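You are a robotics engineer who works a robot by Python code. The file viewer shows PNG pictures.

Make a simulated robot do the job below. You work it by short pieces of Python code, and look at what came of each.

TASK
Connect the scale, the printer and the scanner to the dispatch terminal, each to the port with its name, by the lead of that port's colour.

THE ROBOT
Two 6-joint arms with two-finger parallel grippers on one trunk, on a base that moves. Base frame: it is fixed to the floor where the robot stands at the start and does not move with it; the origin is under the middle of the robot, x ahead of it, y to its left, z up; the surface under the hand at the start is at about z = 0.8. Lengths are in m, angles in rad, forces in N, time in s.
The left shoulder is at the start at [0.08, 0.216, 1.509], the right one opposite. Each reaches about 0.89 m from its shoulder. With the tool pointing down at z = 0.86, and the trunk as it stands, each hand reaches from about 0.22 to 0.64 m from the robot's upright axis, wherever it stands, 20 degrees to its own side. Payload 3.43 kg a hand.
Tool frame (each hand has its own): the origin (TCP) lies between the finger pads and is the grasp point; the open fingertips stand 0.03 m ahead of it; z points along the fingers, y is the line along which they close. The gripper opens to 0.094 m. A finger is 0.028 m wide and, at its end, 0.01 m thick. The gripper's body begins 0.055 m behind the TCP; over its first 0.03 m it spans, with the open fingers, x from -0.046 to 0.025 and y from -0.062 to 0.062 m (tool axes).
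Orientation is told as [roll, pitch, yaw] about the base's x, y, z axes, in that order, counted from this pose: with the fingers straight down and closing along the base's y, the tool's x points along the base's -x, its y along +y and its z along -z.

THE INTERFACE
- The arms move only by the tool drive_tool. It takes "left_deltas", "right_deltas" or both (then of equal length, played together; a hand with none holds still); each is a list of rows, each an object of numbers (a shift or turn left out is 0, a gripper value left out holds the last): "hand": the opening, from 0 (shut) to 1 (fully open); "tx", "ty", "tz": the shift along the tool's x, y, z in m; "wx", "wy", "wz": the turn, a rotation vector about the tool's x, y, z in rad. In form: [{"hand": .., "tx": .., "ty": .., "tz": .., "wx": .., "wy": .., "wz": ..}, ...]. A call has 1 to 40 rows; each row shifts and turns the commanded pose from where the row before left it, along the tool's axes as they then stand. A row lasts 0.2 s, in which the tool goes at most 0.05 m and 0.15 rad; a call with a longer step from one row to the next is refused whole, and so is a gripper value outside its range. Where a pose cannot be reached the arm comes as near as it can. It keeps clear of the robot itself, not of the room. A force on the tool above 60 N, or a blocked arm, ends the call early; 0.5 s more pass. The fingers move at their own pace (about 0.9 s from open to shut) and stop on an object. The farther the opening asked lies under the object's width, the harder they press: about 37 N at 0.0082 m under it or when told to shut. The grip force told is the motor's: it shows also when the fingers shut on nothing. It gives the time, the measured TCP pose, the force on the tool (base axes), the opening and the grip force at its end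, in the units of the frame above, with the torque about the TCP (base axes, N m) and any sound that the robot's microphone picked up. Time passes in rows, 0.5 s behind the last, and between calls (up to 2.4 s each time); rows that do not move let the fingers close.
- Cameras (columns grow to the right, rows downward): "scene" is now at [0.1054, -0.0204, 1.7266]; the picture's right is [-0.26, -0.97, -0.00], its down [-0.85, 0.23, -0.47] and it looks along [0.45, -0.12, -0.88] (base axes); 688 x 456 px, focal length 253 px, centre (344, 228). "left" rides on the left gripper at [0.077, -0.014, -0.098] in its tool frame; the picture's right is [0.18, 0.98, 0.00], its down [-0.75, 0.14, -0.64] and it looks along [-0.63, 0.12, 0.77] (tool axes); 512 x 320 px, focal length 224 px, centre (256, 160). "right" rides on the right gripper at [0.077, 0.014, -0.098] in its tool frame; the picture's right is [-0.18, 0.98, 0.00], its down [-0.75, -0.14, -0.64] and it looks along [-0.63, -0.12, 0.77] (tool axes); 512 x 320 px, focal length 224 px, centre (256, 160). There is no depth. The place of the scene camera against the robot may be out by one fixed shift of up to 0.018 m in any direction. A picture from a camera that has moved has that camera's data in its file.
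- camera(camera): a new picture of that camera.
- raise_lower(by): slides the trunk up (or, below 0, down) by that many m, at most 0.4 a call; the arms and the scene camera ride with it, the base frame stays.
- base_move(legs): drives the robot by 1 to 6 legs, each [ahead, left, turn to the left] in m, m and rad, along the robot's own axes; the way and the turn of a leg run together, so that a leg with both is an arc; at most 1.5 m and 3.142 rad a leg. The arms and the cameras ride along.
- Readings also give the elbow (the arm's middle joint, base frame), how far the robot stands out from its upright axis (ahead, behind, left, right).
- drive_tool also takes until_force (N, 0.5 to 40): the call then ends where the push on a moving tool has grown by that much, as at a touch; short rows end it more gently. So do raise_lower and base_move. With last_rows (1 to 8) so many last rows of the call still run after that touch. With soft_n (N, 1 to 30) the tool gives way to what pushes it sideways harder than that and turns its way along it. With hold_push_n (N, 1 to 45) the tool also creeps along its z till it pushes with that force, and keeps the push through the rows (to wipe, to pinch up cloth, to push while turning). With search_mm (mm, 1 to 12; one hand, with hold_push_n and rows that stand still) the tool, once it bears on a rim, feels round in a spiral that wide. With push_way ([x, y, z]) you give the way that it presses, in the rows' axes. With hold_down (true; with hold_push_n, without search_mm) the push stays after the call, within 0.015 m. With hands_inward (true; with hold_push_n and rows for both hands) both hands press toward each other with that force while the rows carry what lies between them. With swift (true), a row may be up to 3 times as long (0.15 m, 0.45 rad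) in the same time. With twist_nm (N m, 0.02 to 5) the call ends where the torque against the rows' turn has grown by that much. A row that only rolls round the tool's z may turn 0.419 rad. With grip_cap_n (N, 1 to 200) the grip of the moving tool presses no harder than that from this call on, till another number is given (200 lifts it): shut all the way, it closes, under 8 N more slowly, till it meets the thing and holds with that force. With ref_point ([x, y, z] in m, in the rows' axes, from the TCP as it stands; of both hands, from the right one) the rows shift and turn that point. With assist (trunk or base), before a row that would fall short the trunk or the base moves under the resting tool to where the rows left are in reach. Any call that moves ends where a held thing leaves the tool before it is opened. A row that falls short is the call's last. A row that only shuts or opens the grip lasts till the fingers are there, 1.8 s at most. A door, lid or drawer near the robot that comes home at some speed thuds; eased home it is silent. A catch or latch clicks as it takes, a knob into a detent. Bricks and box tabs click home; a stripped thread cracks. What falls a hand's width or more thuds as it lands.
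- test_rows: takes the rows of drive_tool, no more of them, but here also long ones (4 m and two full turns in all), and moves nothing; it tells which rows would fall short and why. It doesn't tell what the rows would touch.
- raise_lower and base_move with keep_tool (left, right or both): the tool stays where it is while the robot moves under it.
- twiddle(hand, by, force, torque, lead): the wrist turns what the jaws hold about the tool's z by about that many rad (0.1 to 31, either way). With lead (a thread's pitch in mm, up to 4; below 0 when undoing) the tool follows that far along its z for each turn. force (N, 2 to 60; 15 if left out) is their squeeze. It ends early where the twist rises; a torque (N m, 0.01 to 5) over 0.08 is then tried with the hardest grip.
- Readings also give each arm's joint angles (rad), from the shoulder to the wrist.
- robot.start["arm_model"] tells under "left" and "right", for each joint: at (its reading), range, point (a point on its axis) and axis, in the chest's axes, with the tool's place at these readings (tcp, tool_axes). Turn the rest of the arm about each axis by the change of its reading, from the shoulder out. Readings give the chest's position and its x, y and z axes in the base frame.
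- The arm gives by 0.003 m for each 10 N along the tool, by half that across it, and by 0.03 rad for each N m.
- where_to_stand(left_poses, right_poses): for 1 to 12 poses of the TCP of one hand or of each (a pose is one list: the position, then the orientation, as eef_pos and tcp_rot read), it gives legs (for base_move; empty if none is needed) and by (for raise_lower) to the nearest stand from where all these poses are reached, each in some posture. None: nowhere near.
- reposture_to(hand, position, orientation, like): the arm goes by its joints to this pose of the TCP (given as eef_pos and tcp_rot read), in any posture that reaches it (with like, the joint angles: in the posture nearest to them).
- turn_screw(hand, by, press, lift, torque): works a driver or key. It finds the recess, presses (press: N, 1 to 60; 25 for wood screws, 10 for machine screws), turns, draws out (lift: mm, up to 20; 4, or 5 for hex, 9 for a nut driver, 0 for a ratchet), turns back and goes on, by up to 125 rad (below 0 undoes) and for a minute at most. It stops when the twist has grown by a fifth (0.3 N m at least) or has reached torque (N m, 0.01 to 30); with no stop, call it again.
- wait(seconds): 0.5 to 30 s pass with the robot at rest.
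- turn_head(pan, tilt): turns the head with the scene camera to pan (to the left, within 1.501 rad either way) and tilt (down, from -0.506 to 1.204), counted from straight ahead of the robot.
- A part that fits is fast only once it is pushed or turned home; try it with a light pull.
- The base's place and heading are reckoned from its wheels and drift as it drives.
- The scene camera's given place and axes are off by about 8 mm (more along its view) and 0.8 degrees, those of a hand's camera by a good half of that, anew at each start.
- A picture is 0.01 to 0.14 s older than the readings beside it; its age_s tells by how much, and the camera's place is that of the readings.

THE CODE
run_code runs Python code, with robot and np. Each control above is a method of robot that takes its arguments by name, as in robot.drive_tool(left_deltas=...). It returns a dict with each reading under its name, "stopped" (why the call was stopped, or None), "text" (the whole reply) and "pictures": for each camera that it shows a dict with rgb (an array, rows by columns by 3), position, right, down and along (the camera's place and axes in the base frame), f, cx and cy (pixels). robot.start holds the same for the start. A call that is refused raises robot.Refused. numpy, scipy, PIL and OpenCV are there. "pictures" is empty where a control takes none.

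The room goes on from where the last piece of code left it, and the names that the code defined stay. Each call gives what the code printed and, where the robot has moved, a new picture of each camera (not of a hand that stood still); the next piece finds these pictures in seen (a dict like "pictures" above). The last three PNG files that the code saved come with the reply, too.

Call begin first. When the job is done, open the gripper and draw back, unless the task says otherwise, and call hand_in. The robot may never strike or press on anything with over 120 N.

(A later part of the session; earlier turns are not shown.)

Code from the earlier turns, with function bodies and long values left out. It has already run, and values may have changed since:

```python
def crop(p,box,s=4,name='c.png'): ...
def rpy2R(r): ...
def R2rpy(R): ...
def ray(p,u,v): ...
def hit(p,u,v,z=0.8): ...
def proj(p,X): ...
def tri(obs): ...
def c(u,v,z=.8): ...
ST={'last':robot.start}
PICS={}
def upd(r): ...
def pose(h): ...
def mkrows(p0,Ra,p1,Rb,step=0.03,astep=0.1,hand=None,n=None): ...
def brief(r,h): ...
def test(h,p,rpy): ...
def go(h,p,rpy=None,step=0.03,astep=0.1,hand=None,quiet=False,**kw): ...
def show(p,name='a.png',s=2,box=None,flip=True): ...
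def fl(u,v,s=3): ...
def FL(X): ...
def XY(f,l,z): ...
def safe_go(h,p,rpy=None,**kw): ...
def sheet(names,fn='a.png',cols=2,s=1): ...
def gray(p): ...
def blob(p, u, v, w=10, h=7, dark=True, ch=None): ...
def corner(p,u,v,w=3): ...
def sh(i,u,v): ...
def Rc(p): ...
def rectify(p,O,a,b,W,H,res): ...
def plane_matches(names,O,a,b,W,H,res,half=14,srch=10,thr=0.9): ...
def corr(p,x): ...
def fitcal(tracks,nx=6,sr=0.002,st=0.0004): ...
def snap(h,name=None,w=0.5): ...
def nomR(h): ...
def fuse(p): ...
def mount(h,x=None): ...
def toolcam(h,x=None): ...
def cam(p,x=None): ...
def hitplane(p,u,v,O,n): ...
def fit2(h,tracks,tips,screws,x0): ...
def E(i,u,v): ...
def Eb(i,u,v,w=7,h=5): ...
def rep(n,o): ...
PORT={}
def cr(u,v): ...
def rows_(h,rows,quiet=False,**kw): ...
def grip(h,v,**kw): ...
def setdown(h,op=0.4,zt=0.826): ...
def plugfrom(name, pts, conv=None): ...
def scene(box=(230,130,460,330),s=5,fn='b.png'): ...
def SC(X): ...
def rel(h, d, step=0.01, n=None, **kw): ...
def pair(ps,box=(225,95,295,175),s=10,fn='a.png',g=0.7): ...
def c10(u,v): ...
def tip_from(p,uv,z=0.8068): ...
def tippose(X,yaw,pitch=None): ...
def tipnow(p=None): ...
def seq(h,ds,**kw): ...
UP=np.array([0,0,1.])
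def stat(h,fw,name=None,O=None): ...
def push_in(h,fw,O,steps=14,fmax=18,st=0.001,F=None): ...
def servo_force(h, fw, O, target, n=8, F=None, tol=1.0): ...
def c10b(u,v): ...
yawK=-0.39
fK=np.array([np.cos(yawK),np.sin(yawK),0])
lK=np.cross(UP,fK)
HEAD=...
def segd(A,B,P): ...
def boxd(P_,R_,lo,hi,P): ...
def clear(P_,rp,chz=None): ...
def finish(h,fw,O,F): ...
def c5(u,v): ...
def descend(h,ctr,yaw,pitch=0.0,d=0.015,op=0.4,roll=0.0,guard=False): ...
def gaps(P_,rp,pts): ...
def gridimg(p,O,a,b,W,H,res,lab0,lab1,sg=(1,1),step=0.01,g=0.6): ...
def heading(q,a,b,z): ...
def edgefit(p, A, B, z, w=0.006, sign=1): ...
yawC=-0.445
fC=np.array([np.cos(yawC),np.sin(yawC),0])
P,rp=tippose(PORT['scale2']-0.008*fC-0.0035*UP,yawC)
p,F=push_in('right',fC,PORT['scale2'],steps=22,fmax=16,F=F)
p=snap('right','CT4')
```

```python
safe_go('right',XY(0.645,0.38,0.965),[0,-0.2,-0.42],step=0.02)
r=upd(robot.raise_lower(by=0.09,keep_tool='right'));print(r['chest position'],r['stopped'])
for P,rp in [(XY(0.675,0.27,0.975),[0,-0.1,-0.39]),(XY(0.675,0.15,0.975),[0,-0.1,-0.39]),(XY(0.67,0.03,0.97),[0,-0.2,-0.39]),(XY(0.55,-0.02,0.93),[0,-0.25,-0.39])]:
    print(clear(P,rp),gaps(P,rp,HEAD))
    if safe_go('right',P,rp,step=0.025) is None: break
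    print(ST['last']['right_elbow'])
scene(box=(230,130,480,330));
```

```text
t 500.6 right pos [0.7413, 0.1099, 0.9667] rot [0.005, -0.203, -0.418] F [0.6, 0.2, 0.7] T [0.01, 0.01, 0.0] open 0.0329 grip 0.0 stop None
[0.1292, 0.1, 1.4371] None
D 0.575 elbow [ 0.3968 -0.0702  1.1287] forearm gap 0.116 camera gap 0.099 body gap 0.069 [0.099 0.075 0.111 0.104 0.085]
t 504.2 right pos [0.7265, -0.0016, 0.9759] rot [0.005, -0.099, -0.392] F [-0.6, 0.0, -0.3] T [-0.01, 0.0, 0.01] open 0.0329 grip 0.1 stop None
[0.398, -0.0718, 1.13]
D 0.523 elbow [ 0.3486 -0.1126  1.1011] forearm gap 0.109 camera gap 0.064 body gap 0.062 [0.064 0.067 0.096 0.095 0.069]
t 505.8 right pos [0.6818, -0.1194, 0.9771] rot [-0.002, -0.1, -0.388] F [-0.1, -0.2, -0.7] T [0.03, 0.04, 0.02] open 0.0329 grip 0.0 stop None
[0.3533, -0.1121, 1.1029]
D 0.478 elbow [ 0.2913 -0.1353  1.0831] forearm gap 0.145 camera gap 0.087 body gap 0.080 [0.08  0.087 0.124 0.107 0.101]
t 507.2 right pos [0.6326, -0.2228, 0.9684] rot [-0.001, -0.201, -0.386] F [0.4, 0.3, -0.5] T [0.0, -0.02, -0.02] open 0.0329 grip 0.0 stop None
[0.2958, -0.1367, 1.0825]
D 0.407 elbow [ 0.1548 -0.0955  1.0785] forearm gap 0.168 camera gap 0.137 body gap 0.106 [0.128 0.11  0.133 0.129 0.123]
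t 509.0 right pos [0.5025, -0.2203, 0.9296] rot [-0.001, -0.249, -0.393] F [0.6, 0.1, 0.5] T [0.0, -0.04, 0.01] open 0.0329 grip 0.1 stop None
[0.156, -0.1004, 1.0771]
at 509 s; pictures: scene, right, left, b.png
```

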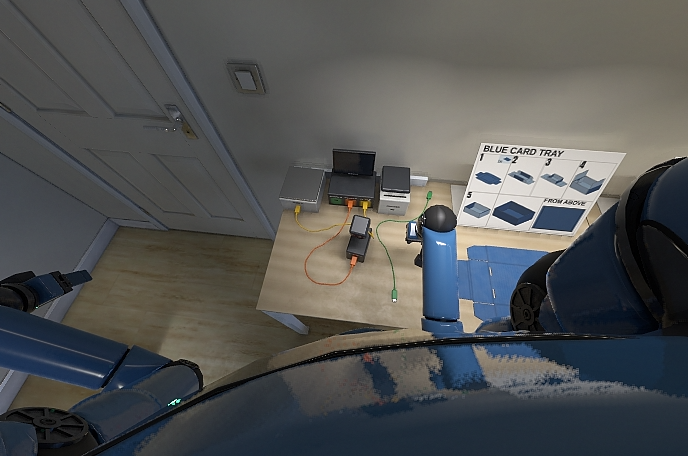

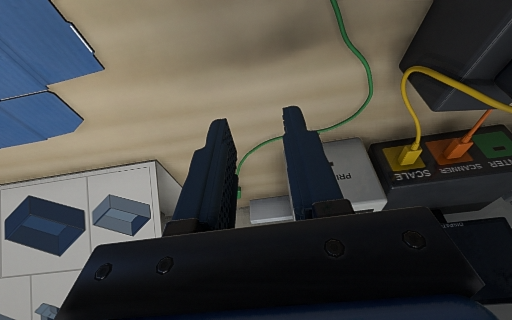

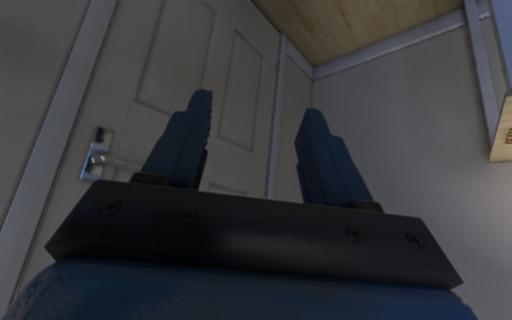

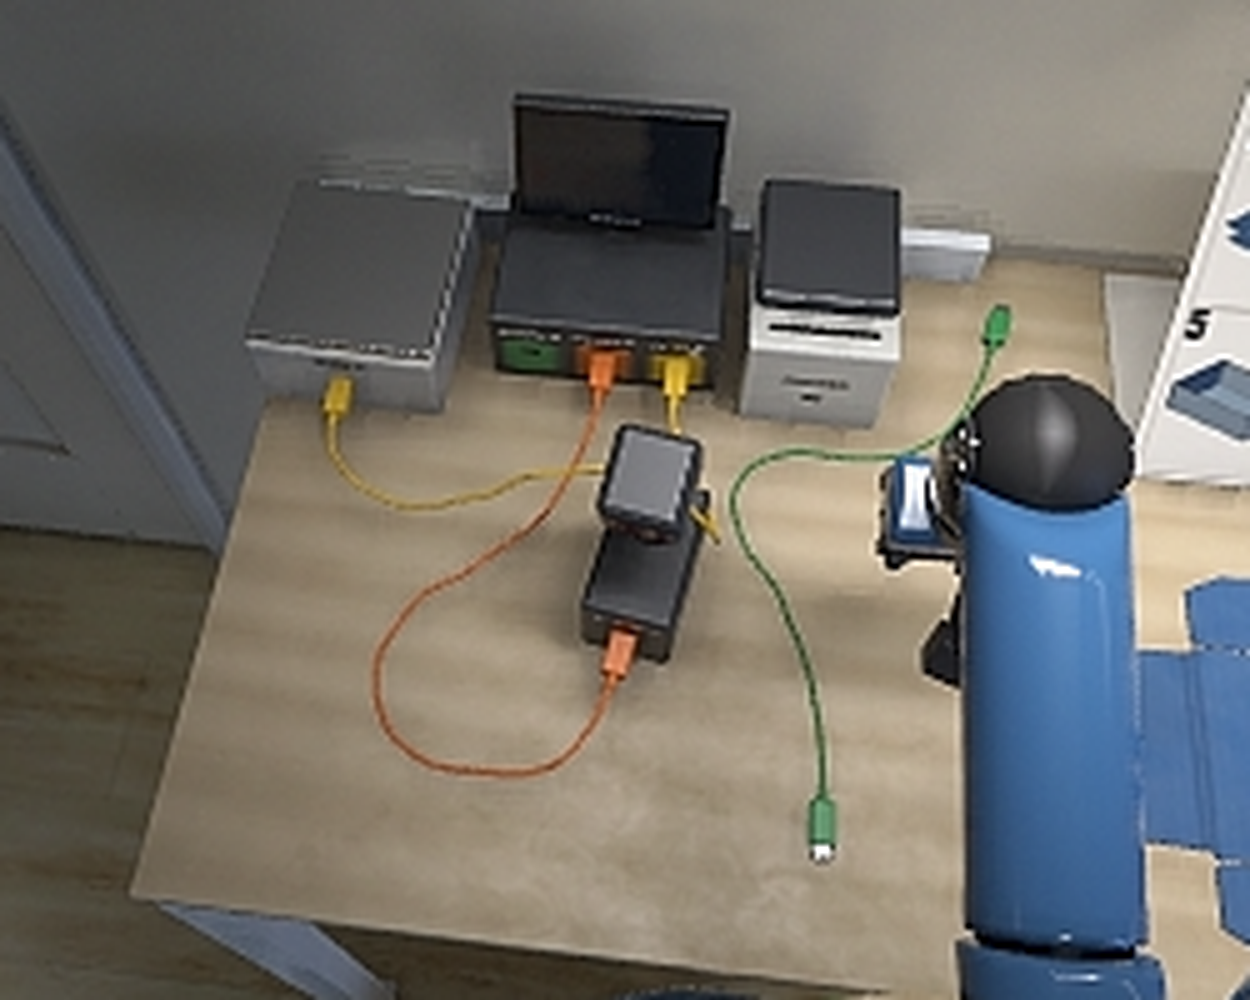

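```python
r=upd(robot.raise_lower(by=0.06,keep_tool='right'));print(r['chest position'],r['stopped'])
for P,rp in [(XY(0.47,0.0,0.90),[0,0,0.3]),(XY(0.45,0.02,0.885),[0,0,1.5]),(XY(0.425,0.035,0.87),[0,-0.05,2.7])]:
    print(gaps(P,rp,HEAD))
    if safe_go('right',P,rp,step=0.02,hand=0.45) is None: break
    print(ST['last']['right_elbow'],ST['last']['right_joint angles'])
p=snap('right','G1a');show(p,'a.png',6,(160,20,400,180))
```

```text
[0.1288, 0.0997, 1.4967] None
[0.164 0.105 0.103 0.104 0.125]
t 512.5 right pos [0.4347, -0.1789, 0.9008] rot [0.0, 0.002, 0.297] F [-1.1, 0.0, 0.0] T [0.02, 0.0, 0.02] open 0.0429 grip 0.1 stop None
[0.1288, -0.093, 1.1435] [0.264, -0.33, 0.0, 1.902, -0.002, -1.576, -0.564]
[0.162 0.09  0.094 0.088 0.111]
t 515.5 right pos [0.4257, -0.1479, 0.8851] rot [-0.005, -0.003, 1.503] F [0.3, 0.6, 0.0] T [-0.02, -0.03, -0.02] open 0.0429 grip 0.0 stop None
[0.1141, -0.101, 1.1484] [0.145, -0.368, 0.0, 1.88, 0.002, -1.506, -1.651]
[0.106 0.084 0.12  0.086 0.112]
t 518.4 right pos [0.4079, -0.1269, 0.869] rot [0.009, -0.046, 2.702] F [-0.2, -0.1, 0.9] T [-0.01, -0.02, 0.04] open 0.0429 grip 0.1 stop None
[0.1085, -0.1097, 1.1482] [0.063, -0.384, 0.0, 1.84, 0.009, -1.503, -2.768]
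at 519 s; pictures: scene, right, left, a.png
```

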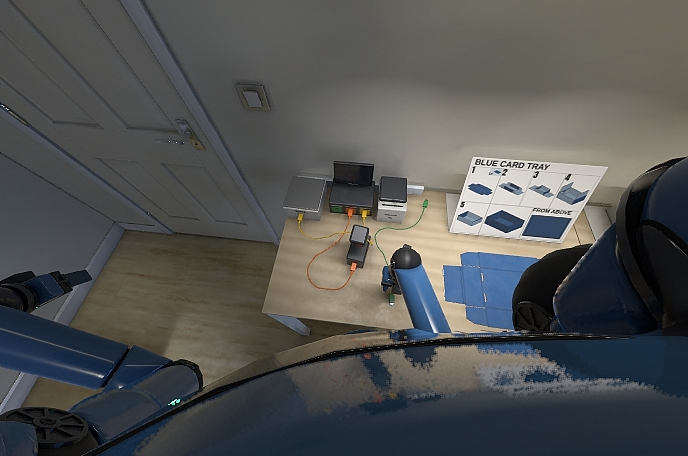

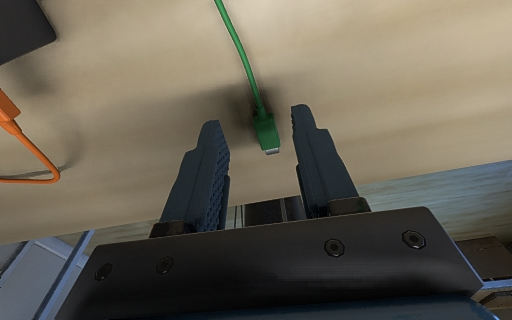

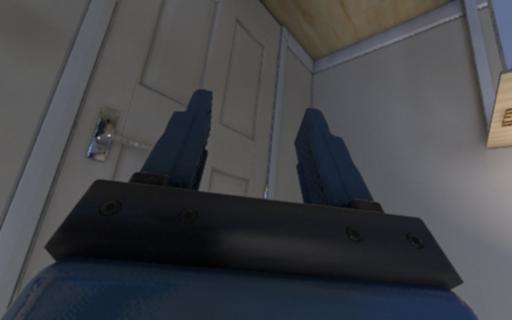

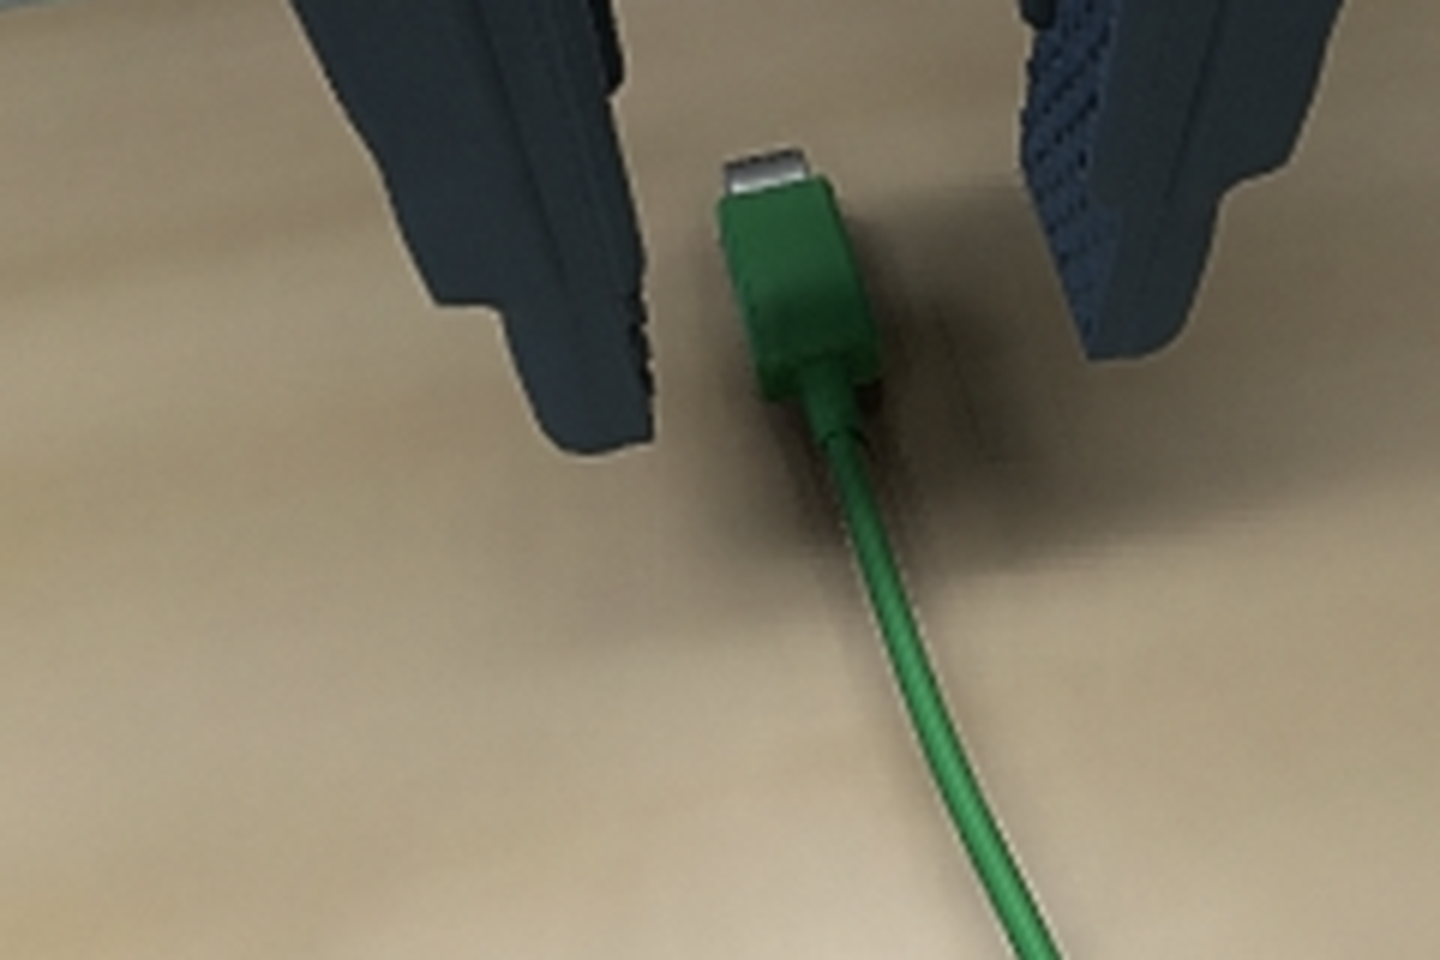

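```python
ctr,yaw=plugfrom('G1a',[(718,200),(829,178),(758,364),(880,341)])
T=descend('right',ctr,yaw,pitch=-0.08,d=0.0195)
p=snap('right','G1b');show(p,'b.png',6,(160,60,400,220))
```

```text
ctr [ 0.3788 -0.1181  0.809 ] [0.3954 0.0328 0.809 ] yaw 2.7588216085145856 len 0.02849836713192114 wid 0.01620367762165057 0.016045515072547666
t 522.9 right pos [0.3849, -0.1224, 0.8305] rot [-0.001, -0.081, 2.759] F [0.2, 0.4, 0.9] T [-0.04, 0.01, 0.01] open 0.0379 grip 0.1 stop stopped in row 7 (right hand): the force on the tool changed by as much as was asked; the commanded pose now lies on the row's line, as far along as the tool got
target [ 0.3849 -0.1206  0.831 ]
at 523 s; pictures: scene, right, b.png
```

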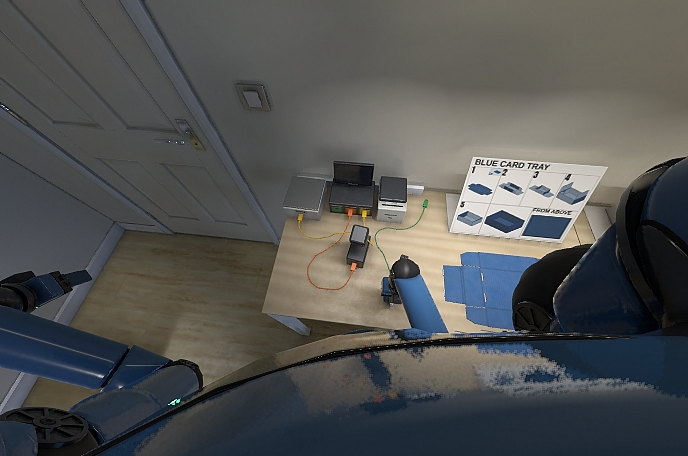

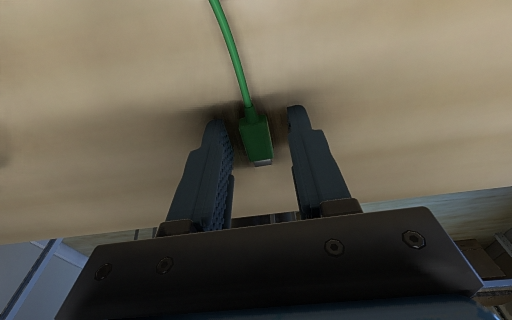

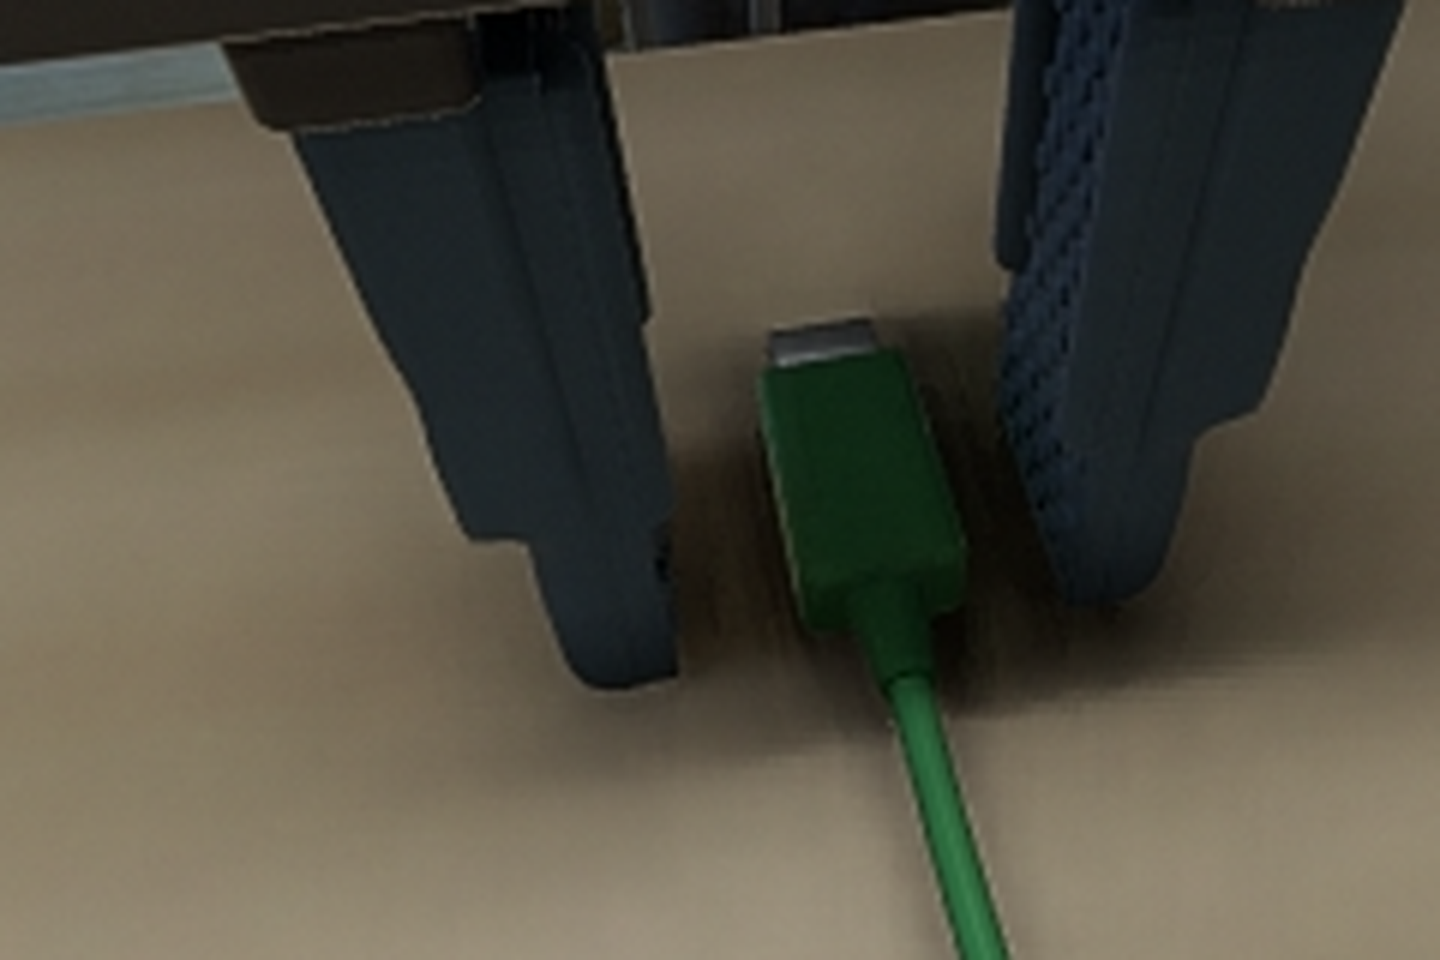

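```python
rel('right',[0,0,0.0006],quiet=True)
grip('right',0.0,grip_cap_n=200)
pa=snap('right','G1c')
rel('right',[0,0,0.04])
pb=snap('right','G1d')
pair([pa,pb],box=(225,105,295,185))
for P,rp in [(XY(0.44,0.03,0.92),[0,-0.05,2.1]),(XY(0.51,0.025,0.955),[0,-0.05,1.3]),(XY(0.59,0.035,0.975),[0,-0.05,0.7])]:
    print(gaps(P,rp,HEAD))
    if safe_go('right',P,rp,step=0.012,astep=0.08) is None: break
scene(box=(230,130,480,330));
```

```text
t 524.6 right pos [0.3851, -0.1226, 0.8321] rot [-0.001, -0.081, 2.759] F [0.0, -0.4, 0.0] T [-0.01, -0.04, 0.0] open 0.0159 grip 36.5 stop None
t 526.4 right pos [0.3835, -0.1213, 0.8705] rot [-0.001, -0.081, 2.759] F [0.6, 0.6, 0.2] T [0.01, -0.01, 0.04] open 0.0159 grip 37.1 stop None
[0.144 0.091 0.114 0.111 0.104]
t 529.1 right pos [0.4213, -0.1377, 0.9216] rot [0.0, -0.052, 2.099] F [0.6, -0.2, 0.3] T [0.01, -0.03, 0.02] open 0.0159 grip 37.0 stop None
[0.163 0.084 0.077 0.106 0.097]
t 531.5 right pos [0.4819, -0.1694, 0.9531] rot [-0.002, -0.048, 1.304] F [-0.9, 0.9, -0.4] T [0.02, -0.01, 0.0] open 0.0159 grip 37.7 stop None
[0.139 0.067 0.066 0.105 0.071]
t 533.6 right pos [0.5579, -0.1891, 0.9761] rot [-0.003, -0.052, 0.691] F [-0.8, 0.4, -0.8] T [0.02, -0.01, 0.02] open 0.0159 grip 36.8 stop None
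at 534 s; pictures: scene, right, a.png, b.png
```

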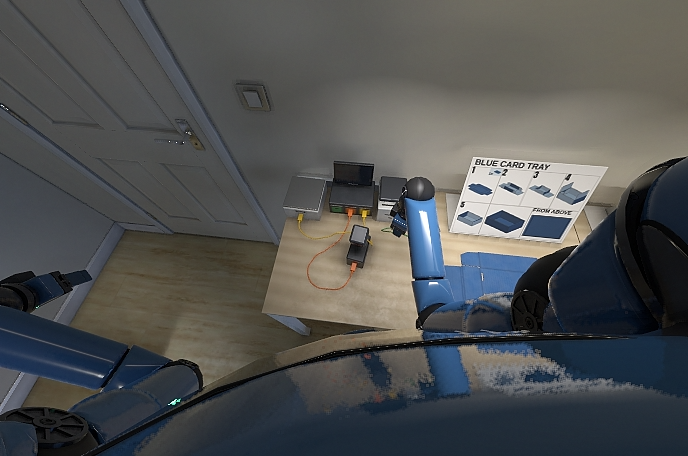

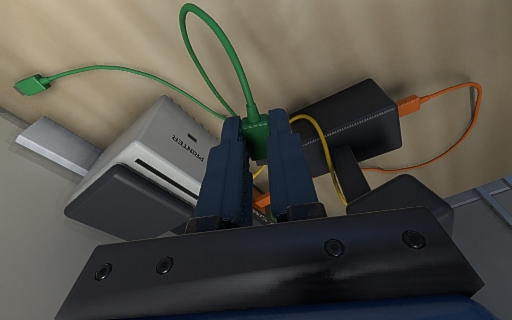

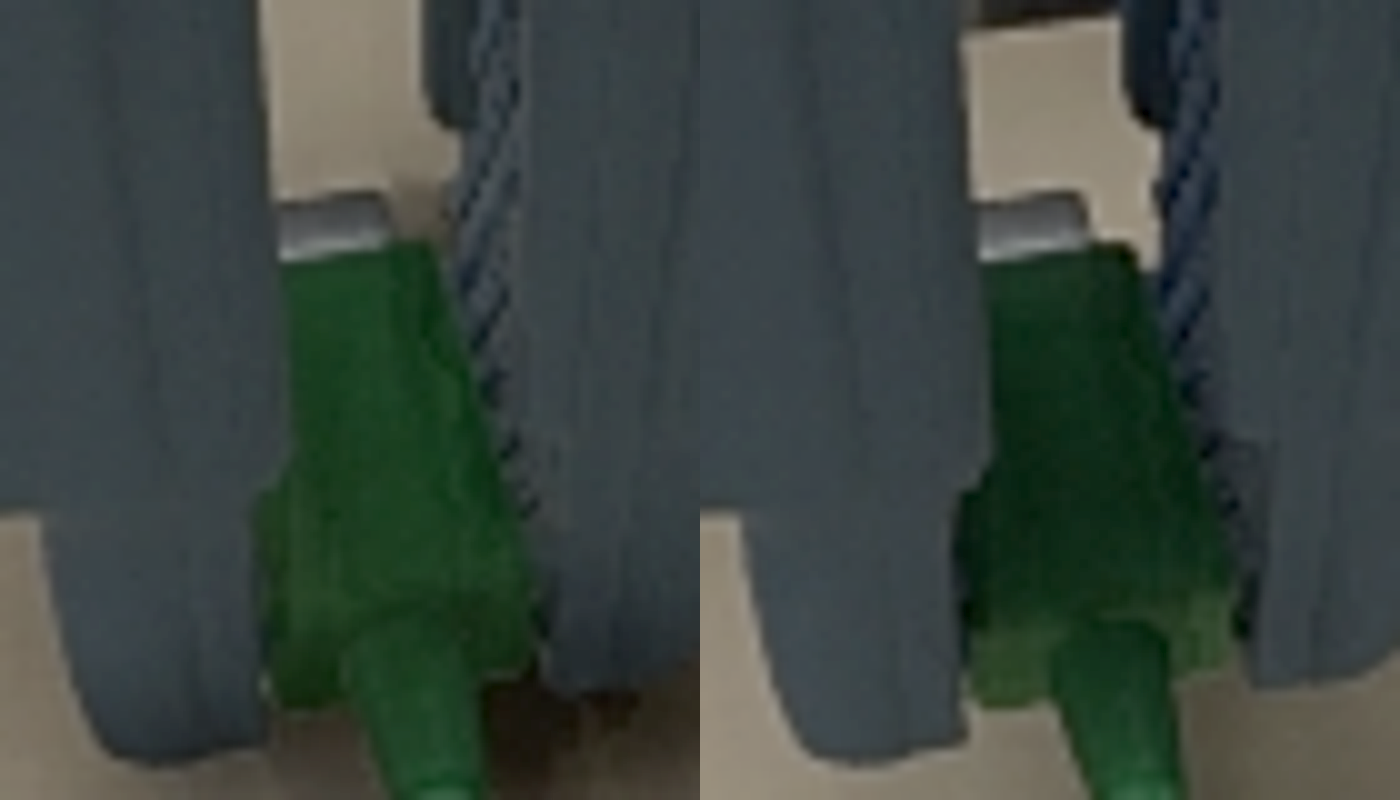

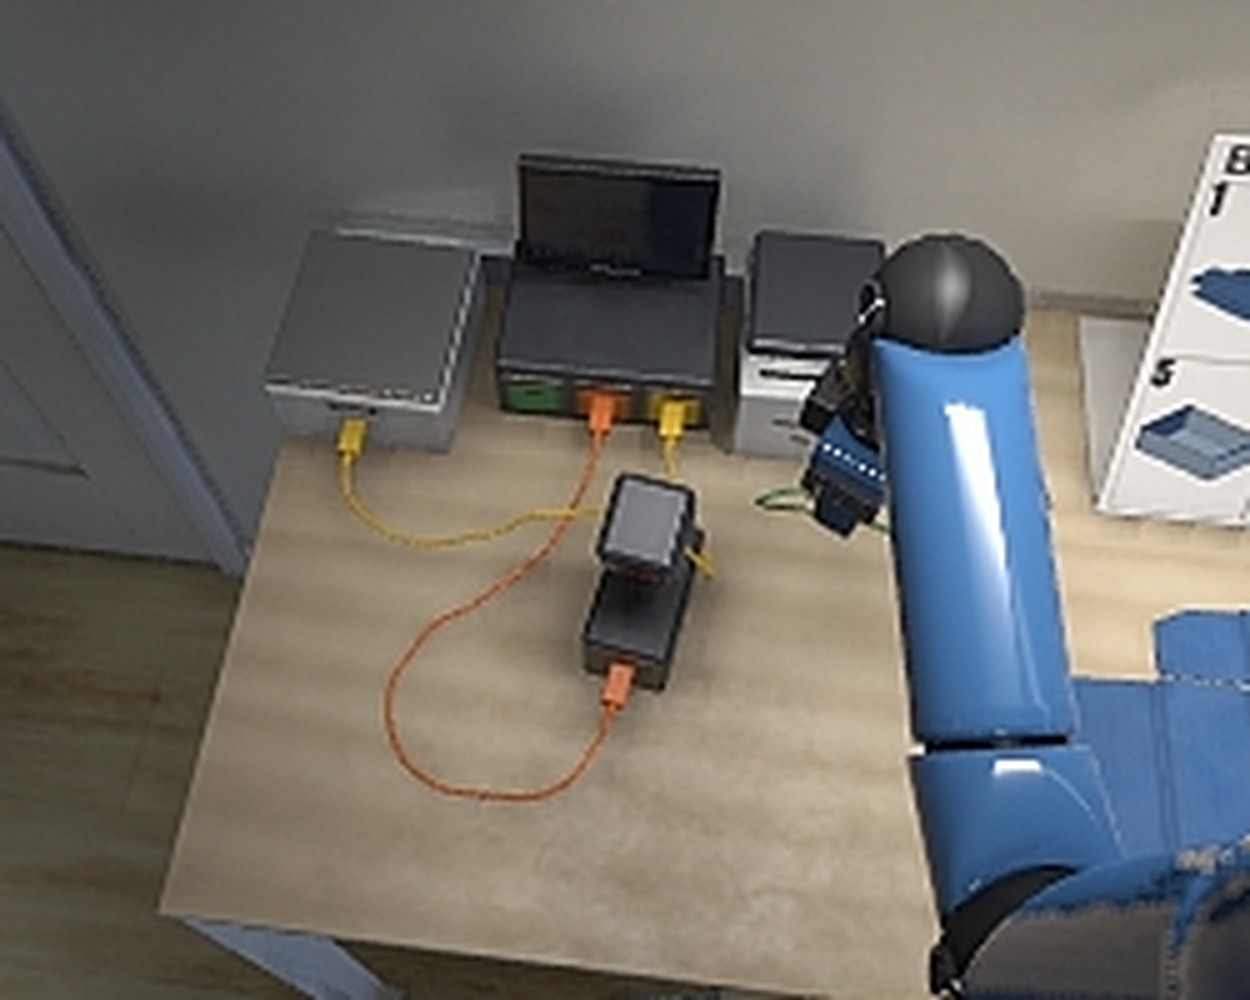

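```python
TIP=tip_from(PICS['G1c'],c10b(296,199));PITCH=-0.081
for P,rp in [(XY(0.655,0.09,0.97),[0,-0.05,0.7]),(XY(0.665,0.18,0.965),[0,-0.05,0.7])]:
    print(clear(P,rp),gaps(P,rp,HEAD))
    if safe_go('right',P,rp,step=0.012,astep=0.08) is None: break
r=upd(robot.raise_lower(by=-0.075,keep_tool='right'));print(r['chest position'],r['stopped'])
PORT['green2']=PORT['green']+0.002*fK-0.0022*UP-0.0003*lK
for P,rp in [(XY(0.675,0.27,0.945),[0,-0.05,0.4]),tippose(PORT['green2']-0.015*fK+0.05*UP,yawK)]:
    print(clear(P,rp),gaps(P,rp,HEAD))
    if safe_go('right',P,rp,step=0.01,astep=0.08) is None: break
P,rp=tippose(PORT['green2']-0.008*fK-0.0035*UP,yawK);print(clear(P,rp),gaps(P,rp,HEAD))
scene(box=(230,130,480,330));
```

```text
tip in tool [-0.0284 -0.0001  0.0302] rpy [-0.002  -0.0806  2.7591]
D 0.535 elbow [ 0.3126 -0.1289  1.148 ] forearm gap 0.139 camera gap 0.098 body gap 0.053 [0.093 0.057 0.077 0.101 0.051]
t 535.6 right pos [0.6428, -0.1615, 0.9701] rot [-0.004, -0.048, 0.702] F [-0.1, -0.3, 0.1] T [0.01, 0.0, -0.03] open 0.0159 grip 37.2 stop None
D 0.571 elbow [ 0.3527 -0.1076  1.1624] forearm gap 0.122 camera gap 0.066 body gap 0.032 [0.063 0.037 0.066 0.083 0.035]
t 537.6 right pos [0.6819, -0.0843, 0.9648] rot [0.008, -0.05, 0.7] F [0.5, -0.7, -0.2] T [0.0, -0.02, -0.03] open 0.0159 grip 36.6 stop None
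[0.1286, 0.0996, 1.4236] None
D 0.588 elbow [ 0.4022 -0.0745  1.1183] forearm gap 0.092 camera gap 0.042 body gap 0.087 [0.042 0.092 0.121 0.098 0.102]
t 541.7 right pos [0.727, -0.0044, 0.9451] rot [0.004, -0.053, 0.398] F [0.1, -0.5, -0.5] T [-0.01, -0.01, 0.01] open 0.0159 grip 36.7 stop None
D 0.602 elbow [ 0.4005 -0.0731  1.1173] forearm gap 0.075 camera gap 0.070 body gap 0.059 [0.07  0.066 0.103 0.071 0.084]
t 544.1 right pos [0.7316, -0.008, 0.9157] rot [0.0, -0.081, -0.387] F [0.3, -0.1, 0.6] T [-0.01, -0.01, 0.02] open 0.0159 grip 37.5 stop None
D 0.635 elbow [ 0.4112 -0.0724  1.1245] forearm gap 0.043 camera gap 0.069 body gap 0.062 [0.069 0.068 0.105 0.064 0.1  ]
at 544 s; pictures: scene, right, left, b.png
```

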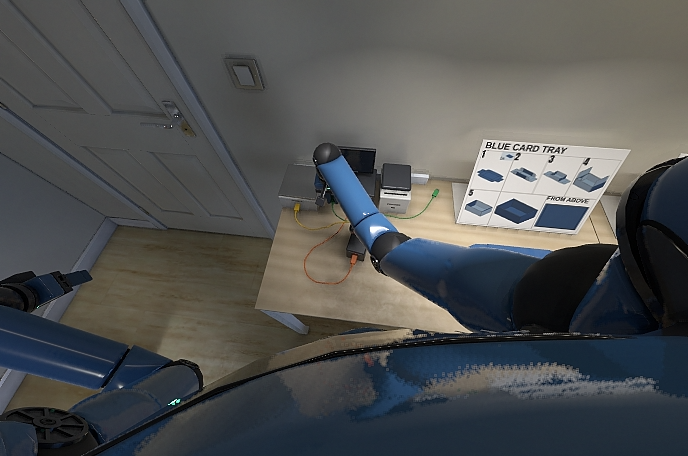

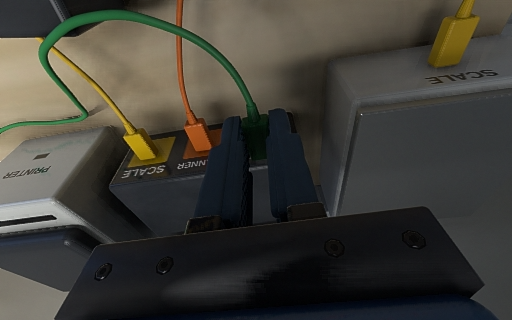

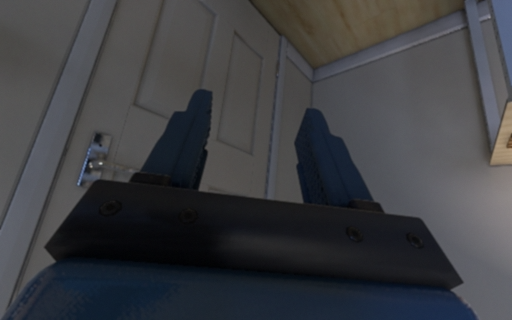

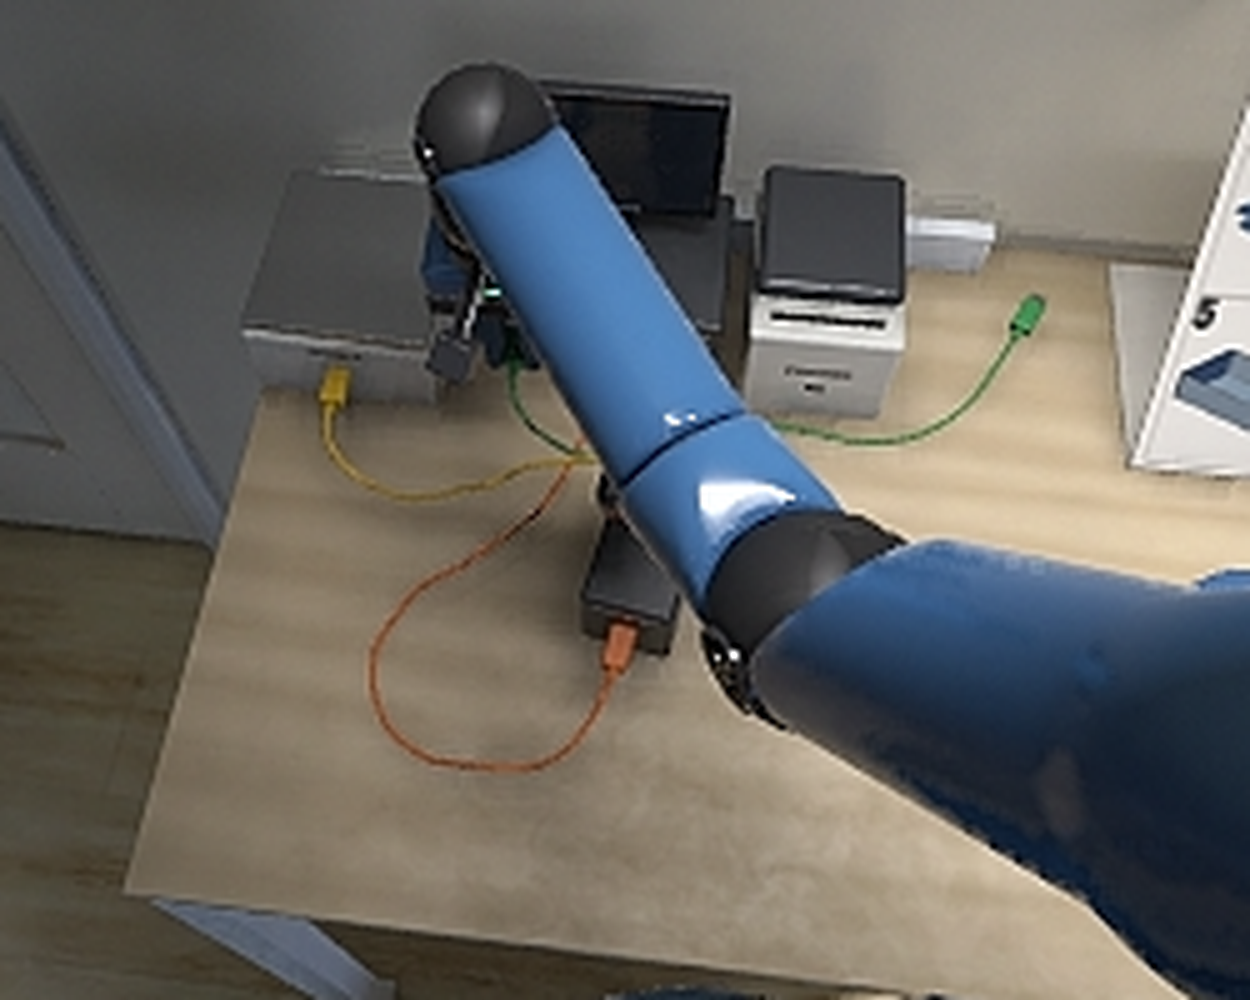

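```python
yawK=-0.394;fK=np.array([np.cos(yawK),np.sin(yawK),0]);lK=np.cross(UP,fK)
P,rp=tippose(PORT['green2']-0.008*fK-0.0045*UP,yawK)
r=safe_go('right',P,rp,step=0.006,until_force=2.5)
p,F=stat('right',fK,'GT0',PORT['green2'])
r=rel('right',fK*0.013,step=0.001,until_force=2)
p,F=stat('right',fK,'GT1',PORT['green2'])
pair([PICS['G1d'],p],box=(245,150,280,190),s=20,g=0.45)
```

```text
t 546.7 right pos [0.7384, -0.0113, 0.8651] rot [-0.002, -0.08, -0.395] F [-0.2, -0.8, -0.4] T [-0.02, -0.01, 0.01] open 0.0159 grip 36.7 stop None
tip (in,left,up) mm [-8.5  0.4 -2.4] F (fw,left,up) [-0.3  0.1 -0. ] T [0.03, 0.0, 0.0] | other [0.09, -0.05, -0.32]
t 550.0 right pos [0.7475, -0.0149, 0.8629] rot [-0.002, -0.08, -0.395] F [0.2, 1.1, 0.1] T [0.01, 0.04, 0.01] open 0.0159 grip 36.9 stop stopped in row 11 (right hand): the force on the tool changed by as much as was asked; the commanded pose now lies on the row's line, as far along as the tool got
tip (in,left,up) mm [ 0.9  0.6 -4.7] F (fw,left,up) [-0.6 -0.3  0. ] T [0.02, 0.04, 0.01] | other [0.39, -0.08, -0.14]
at 550 s; pictures: scene, right, a.png
```

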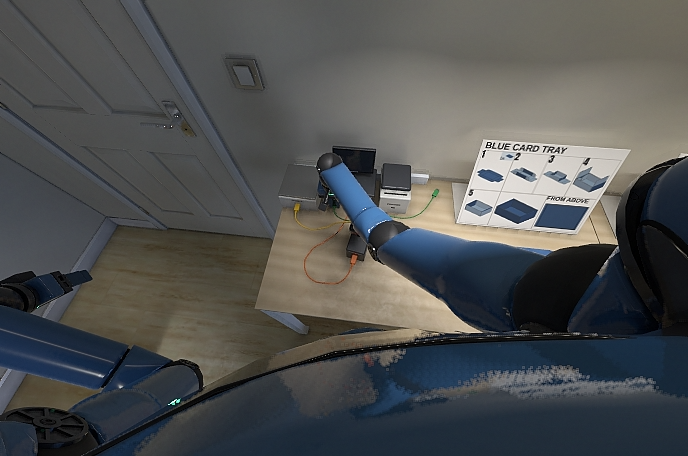

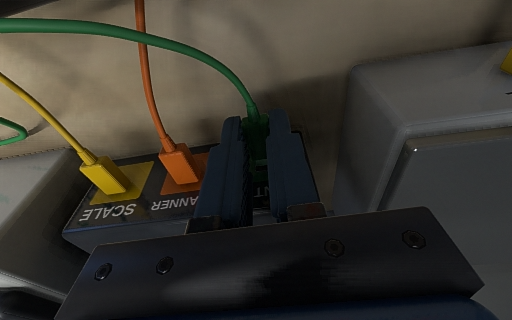

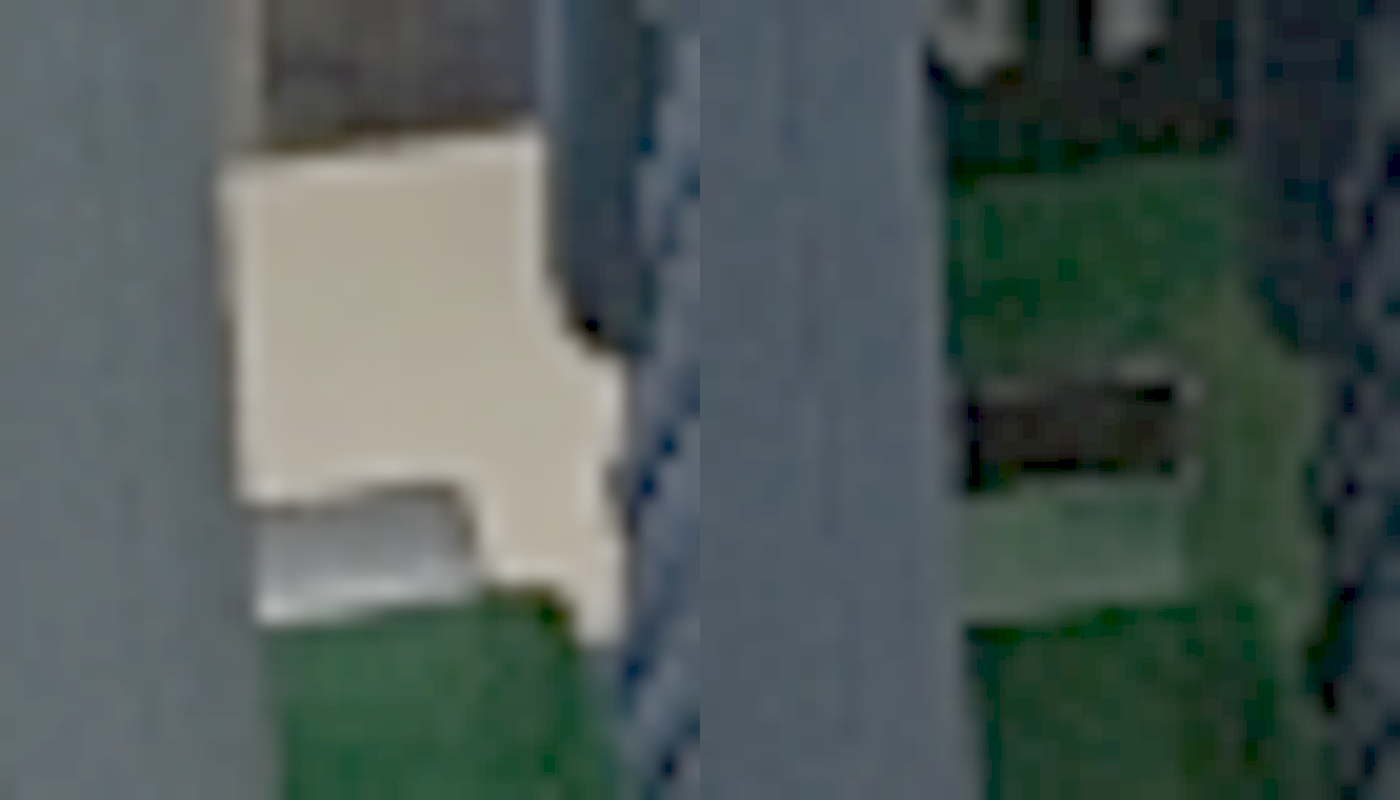

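```python
seq('right',[-0.0013*fK,0.002*UP,0.002*UP])
p,F=stat('right',fK,'GT2',PORT['green2'])
p,F=push_in('right',fK,PORT['green2'],steps=6,fmax=6,F=F)
pair([PICS['GT2'],p],box=(245,150,280,190),s=20,g=0.45)
```

```text
t 551.6 right pos [0.746, -0.0145, 0.8694] rot [-0.002, -0.08, -0.395] F [0.4, 0.5, 1.2] T [0.01, -0.01, 0.02] open 0.0159 grip 37.0 stop None
tip (in,left,up) mm [-0.4  0.3  1. ] F (fw,left,up) [0.1 0.1 0.1] T [-0.02, 0.01, 0.01] | other [0.24, 0.37, -0.16]
tip (in,left,up) mm [ 1.9 -0.6 -1.1] F (fw,left,up) [-0.6  0.4 -1.8] T [0.01, 0.06, 0.01] | other [-0.08, 0.21, 0.0]
tip (in,left,up) mm [ 1.9 -0.8 -1.1] F (fw,left,up) [-0.8 -0.5 -0.2] T [-0.03, 0.05, 0.02] | other [-0.23, 0.14, -0.34]
tip (in,left,up) mm [ 2.3 -0.7 -1.1] F (fw,left,up) [-2.1 -0.3  0.4] T [0.0, 0.06, -0.01] | other [-0.15, 0.27, 0.08]
tip (in,left,up) mm [ 1.8  0.5 -0.9] F (fw,left,up) [-2.5 -0.3  0.6] T [0.01, 0.06, -0.01] | other [-0.17, -0.16, -0.03]
tip (in,left,up) mm [ 2.6  0.3 -0.8] F (fw,left,up) [-3.3  0.7 -1.1] T [0.07, 0.1, 0.02] | other [0.04, 0.1, -0.26]
tip (in,left,up) mm [ 3.2 -0.2 -0.5] F (fw,left,up) [-5.6 -0.5 -1.2] T [0.07, 0.2, -0.01] | other [-0.09, -0.19, -0.01]
at 558 s; pictures: scene, right, a.png
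```

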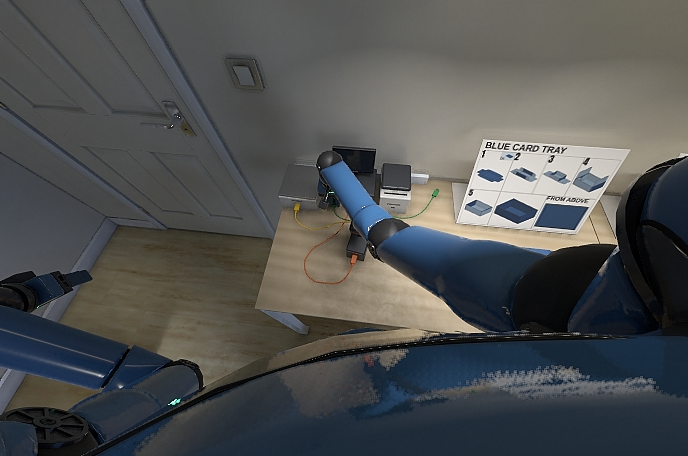

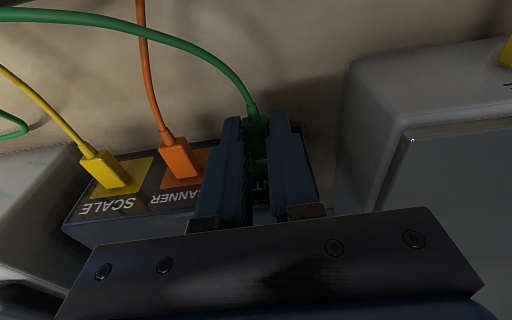

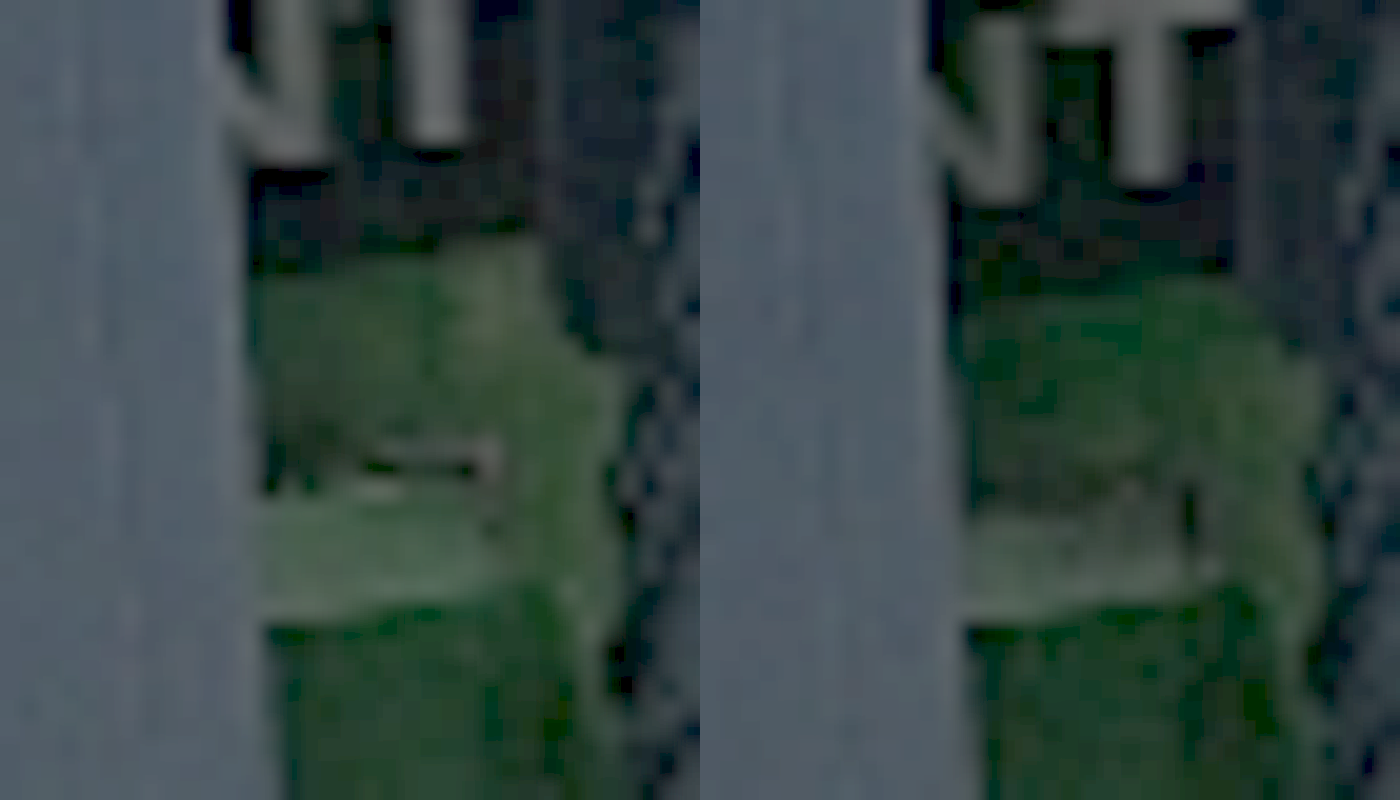

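```python
p,F=push_in('right',fK,PORT['green2'],steps=20,fmax=16,F=F)
PICS['GT3']=p
pair([PICS['GT1'],p],box=(235,110,290,205),s=10,g=0.5)
```

```text
tip (in,left,up) mm [ 3.4 -0.3 -1.1] F (fw,left,up) [-6.5 -1.   0.8] T [0.03, 0.17, 0.0] | other [-0.27, 0.15, -0.09]
tip (in,left,up) mm [ 4.1 -0.4 -0.8] F (fw,left,up) [-7.3 -2.2  1.8] T [-0.02, 0.16, -0.02] | other [0.42, -0.16, 0.17]
tip (in,left,up) mm [ 3.9 -0.1 -0.7] F (fw,left,up) [-6.9  0.5 -0.5] T [0.1, 0.19, 0.05] | other [-0.46, -0.16, -0.34]
tip (in,left,up) mm [ 4.4 -0.2 -1.3] F (fw,left,up) [-9.   0.8  0.3] T [0.1, 0.23, 0.05] | other [-0.01, -0.09, 0.12]
tip (in,left,up) mm [ 4.9 -0.6 -1.6] F (fw,left,up) [-9.8 -0.5  2.3] T [0.05, 0.2, -0.02] | other [0.03, -0.01, 0.29]
tip (in,left,up) mm [ 6.3 -0.5 -1.5] F (fw,left,up) [-11.4   0.4   0.2] T [0.09, 0.26, 0.04] | other [0.38, 0.37, 0.12]
heard snap
tip (in,left,up) mm [ 9.  -0.2 -1.9] F (fw,left,up) [-8.5  0.8 -0.8] T [0.05, 0.22, 0.05] | other [0.09, -0.12, -0.42]
tip (in,left,up) mm [ 9.  -0.2 -1.9] F (fw,left,up) [-8.7 -0.6 -0.3] T [0.12, 0.23, -0.03] | other [0.0, 0.01, -0.11]
tip (in,left,up) mm [ 9.9 -1.3 -2.1] F (fw,left,up) [-9.8  0.7 -0.6] T [0.11, 0.23, 0.04] | other [-0.14, 0.05, 0.08]
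tip (in,left,up) mm [ 9.9 -1.4 -2.1] F (fw,left,up) [-10.4  -0.4   0.1] T [0.07, 0.26, -0.03] | other [0.47, 0.01, -0.34]
tip (in,left,up) mm [ 9.6 -0.9 -1.8] F (fw,left,up) [-12.9   0.1   0.4] T [0.11, 0.27, -0.04] | other [-0.11, -0.04, -0.08]
tip (in,left,up) mm [ 9.9 -1.  -1.3] F (fw,left,up) [-16.8   0.7   1.3] T [0.17, 0.35, -0.03] | other [-0.22, 0.08, -0.09]
at 569 s; pictures: scene, right, a.png
```

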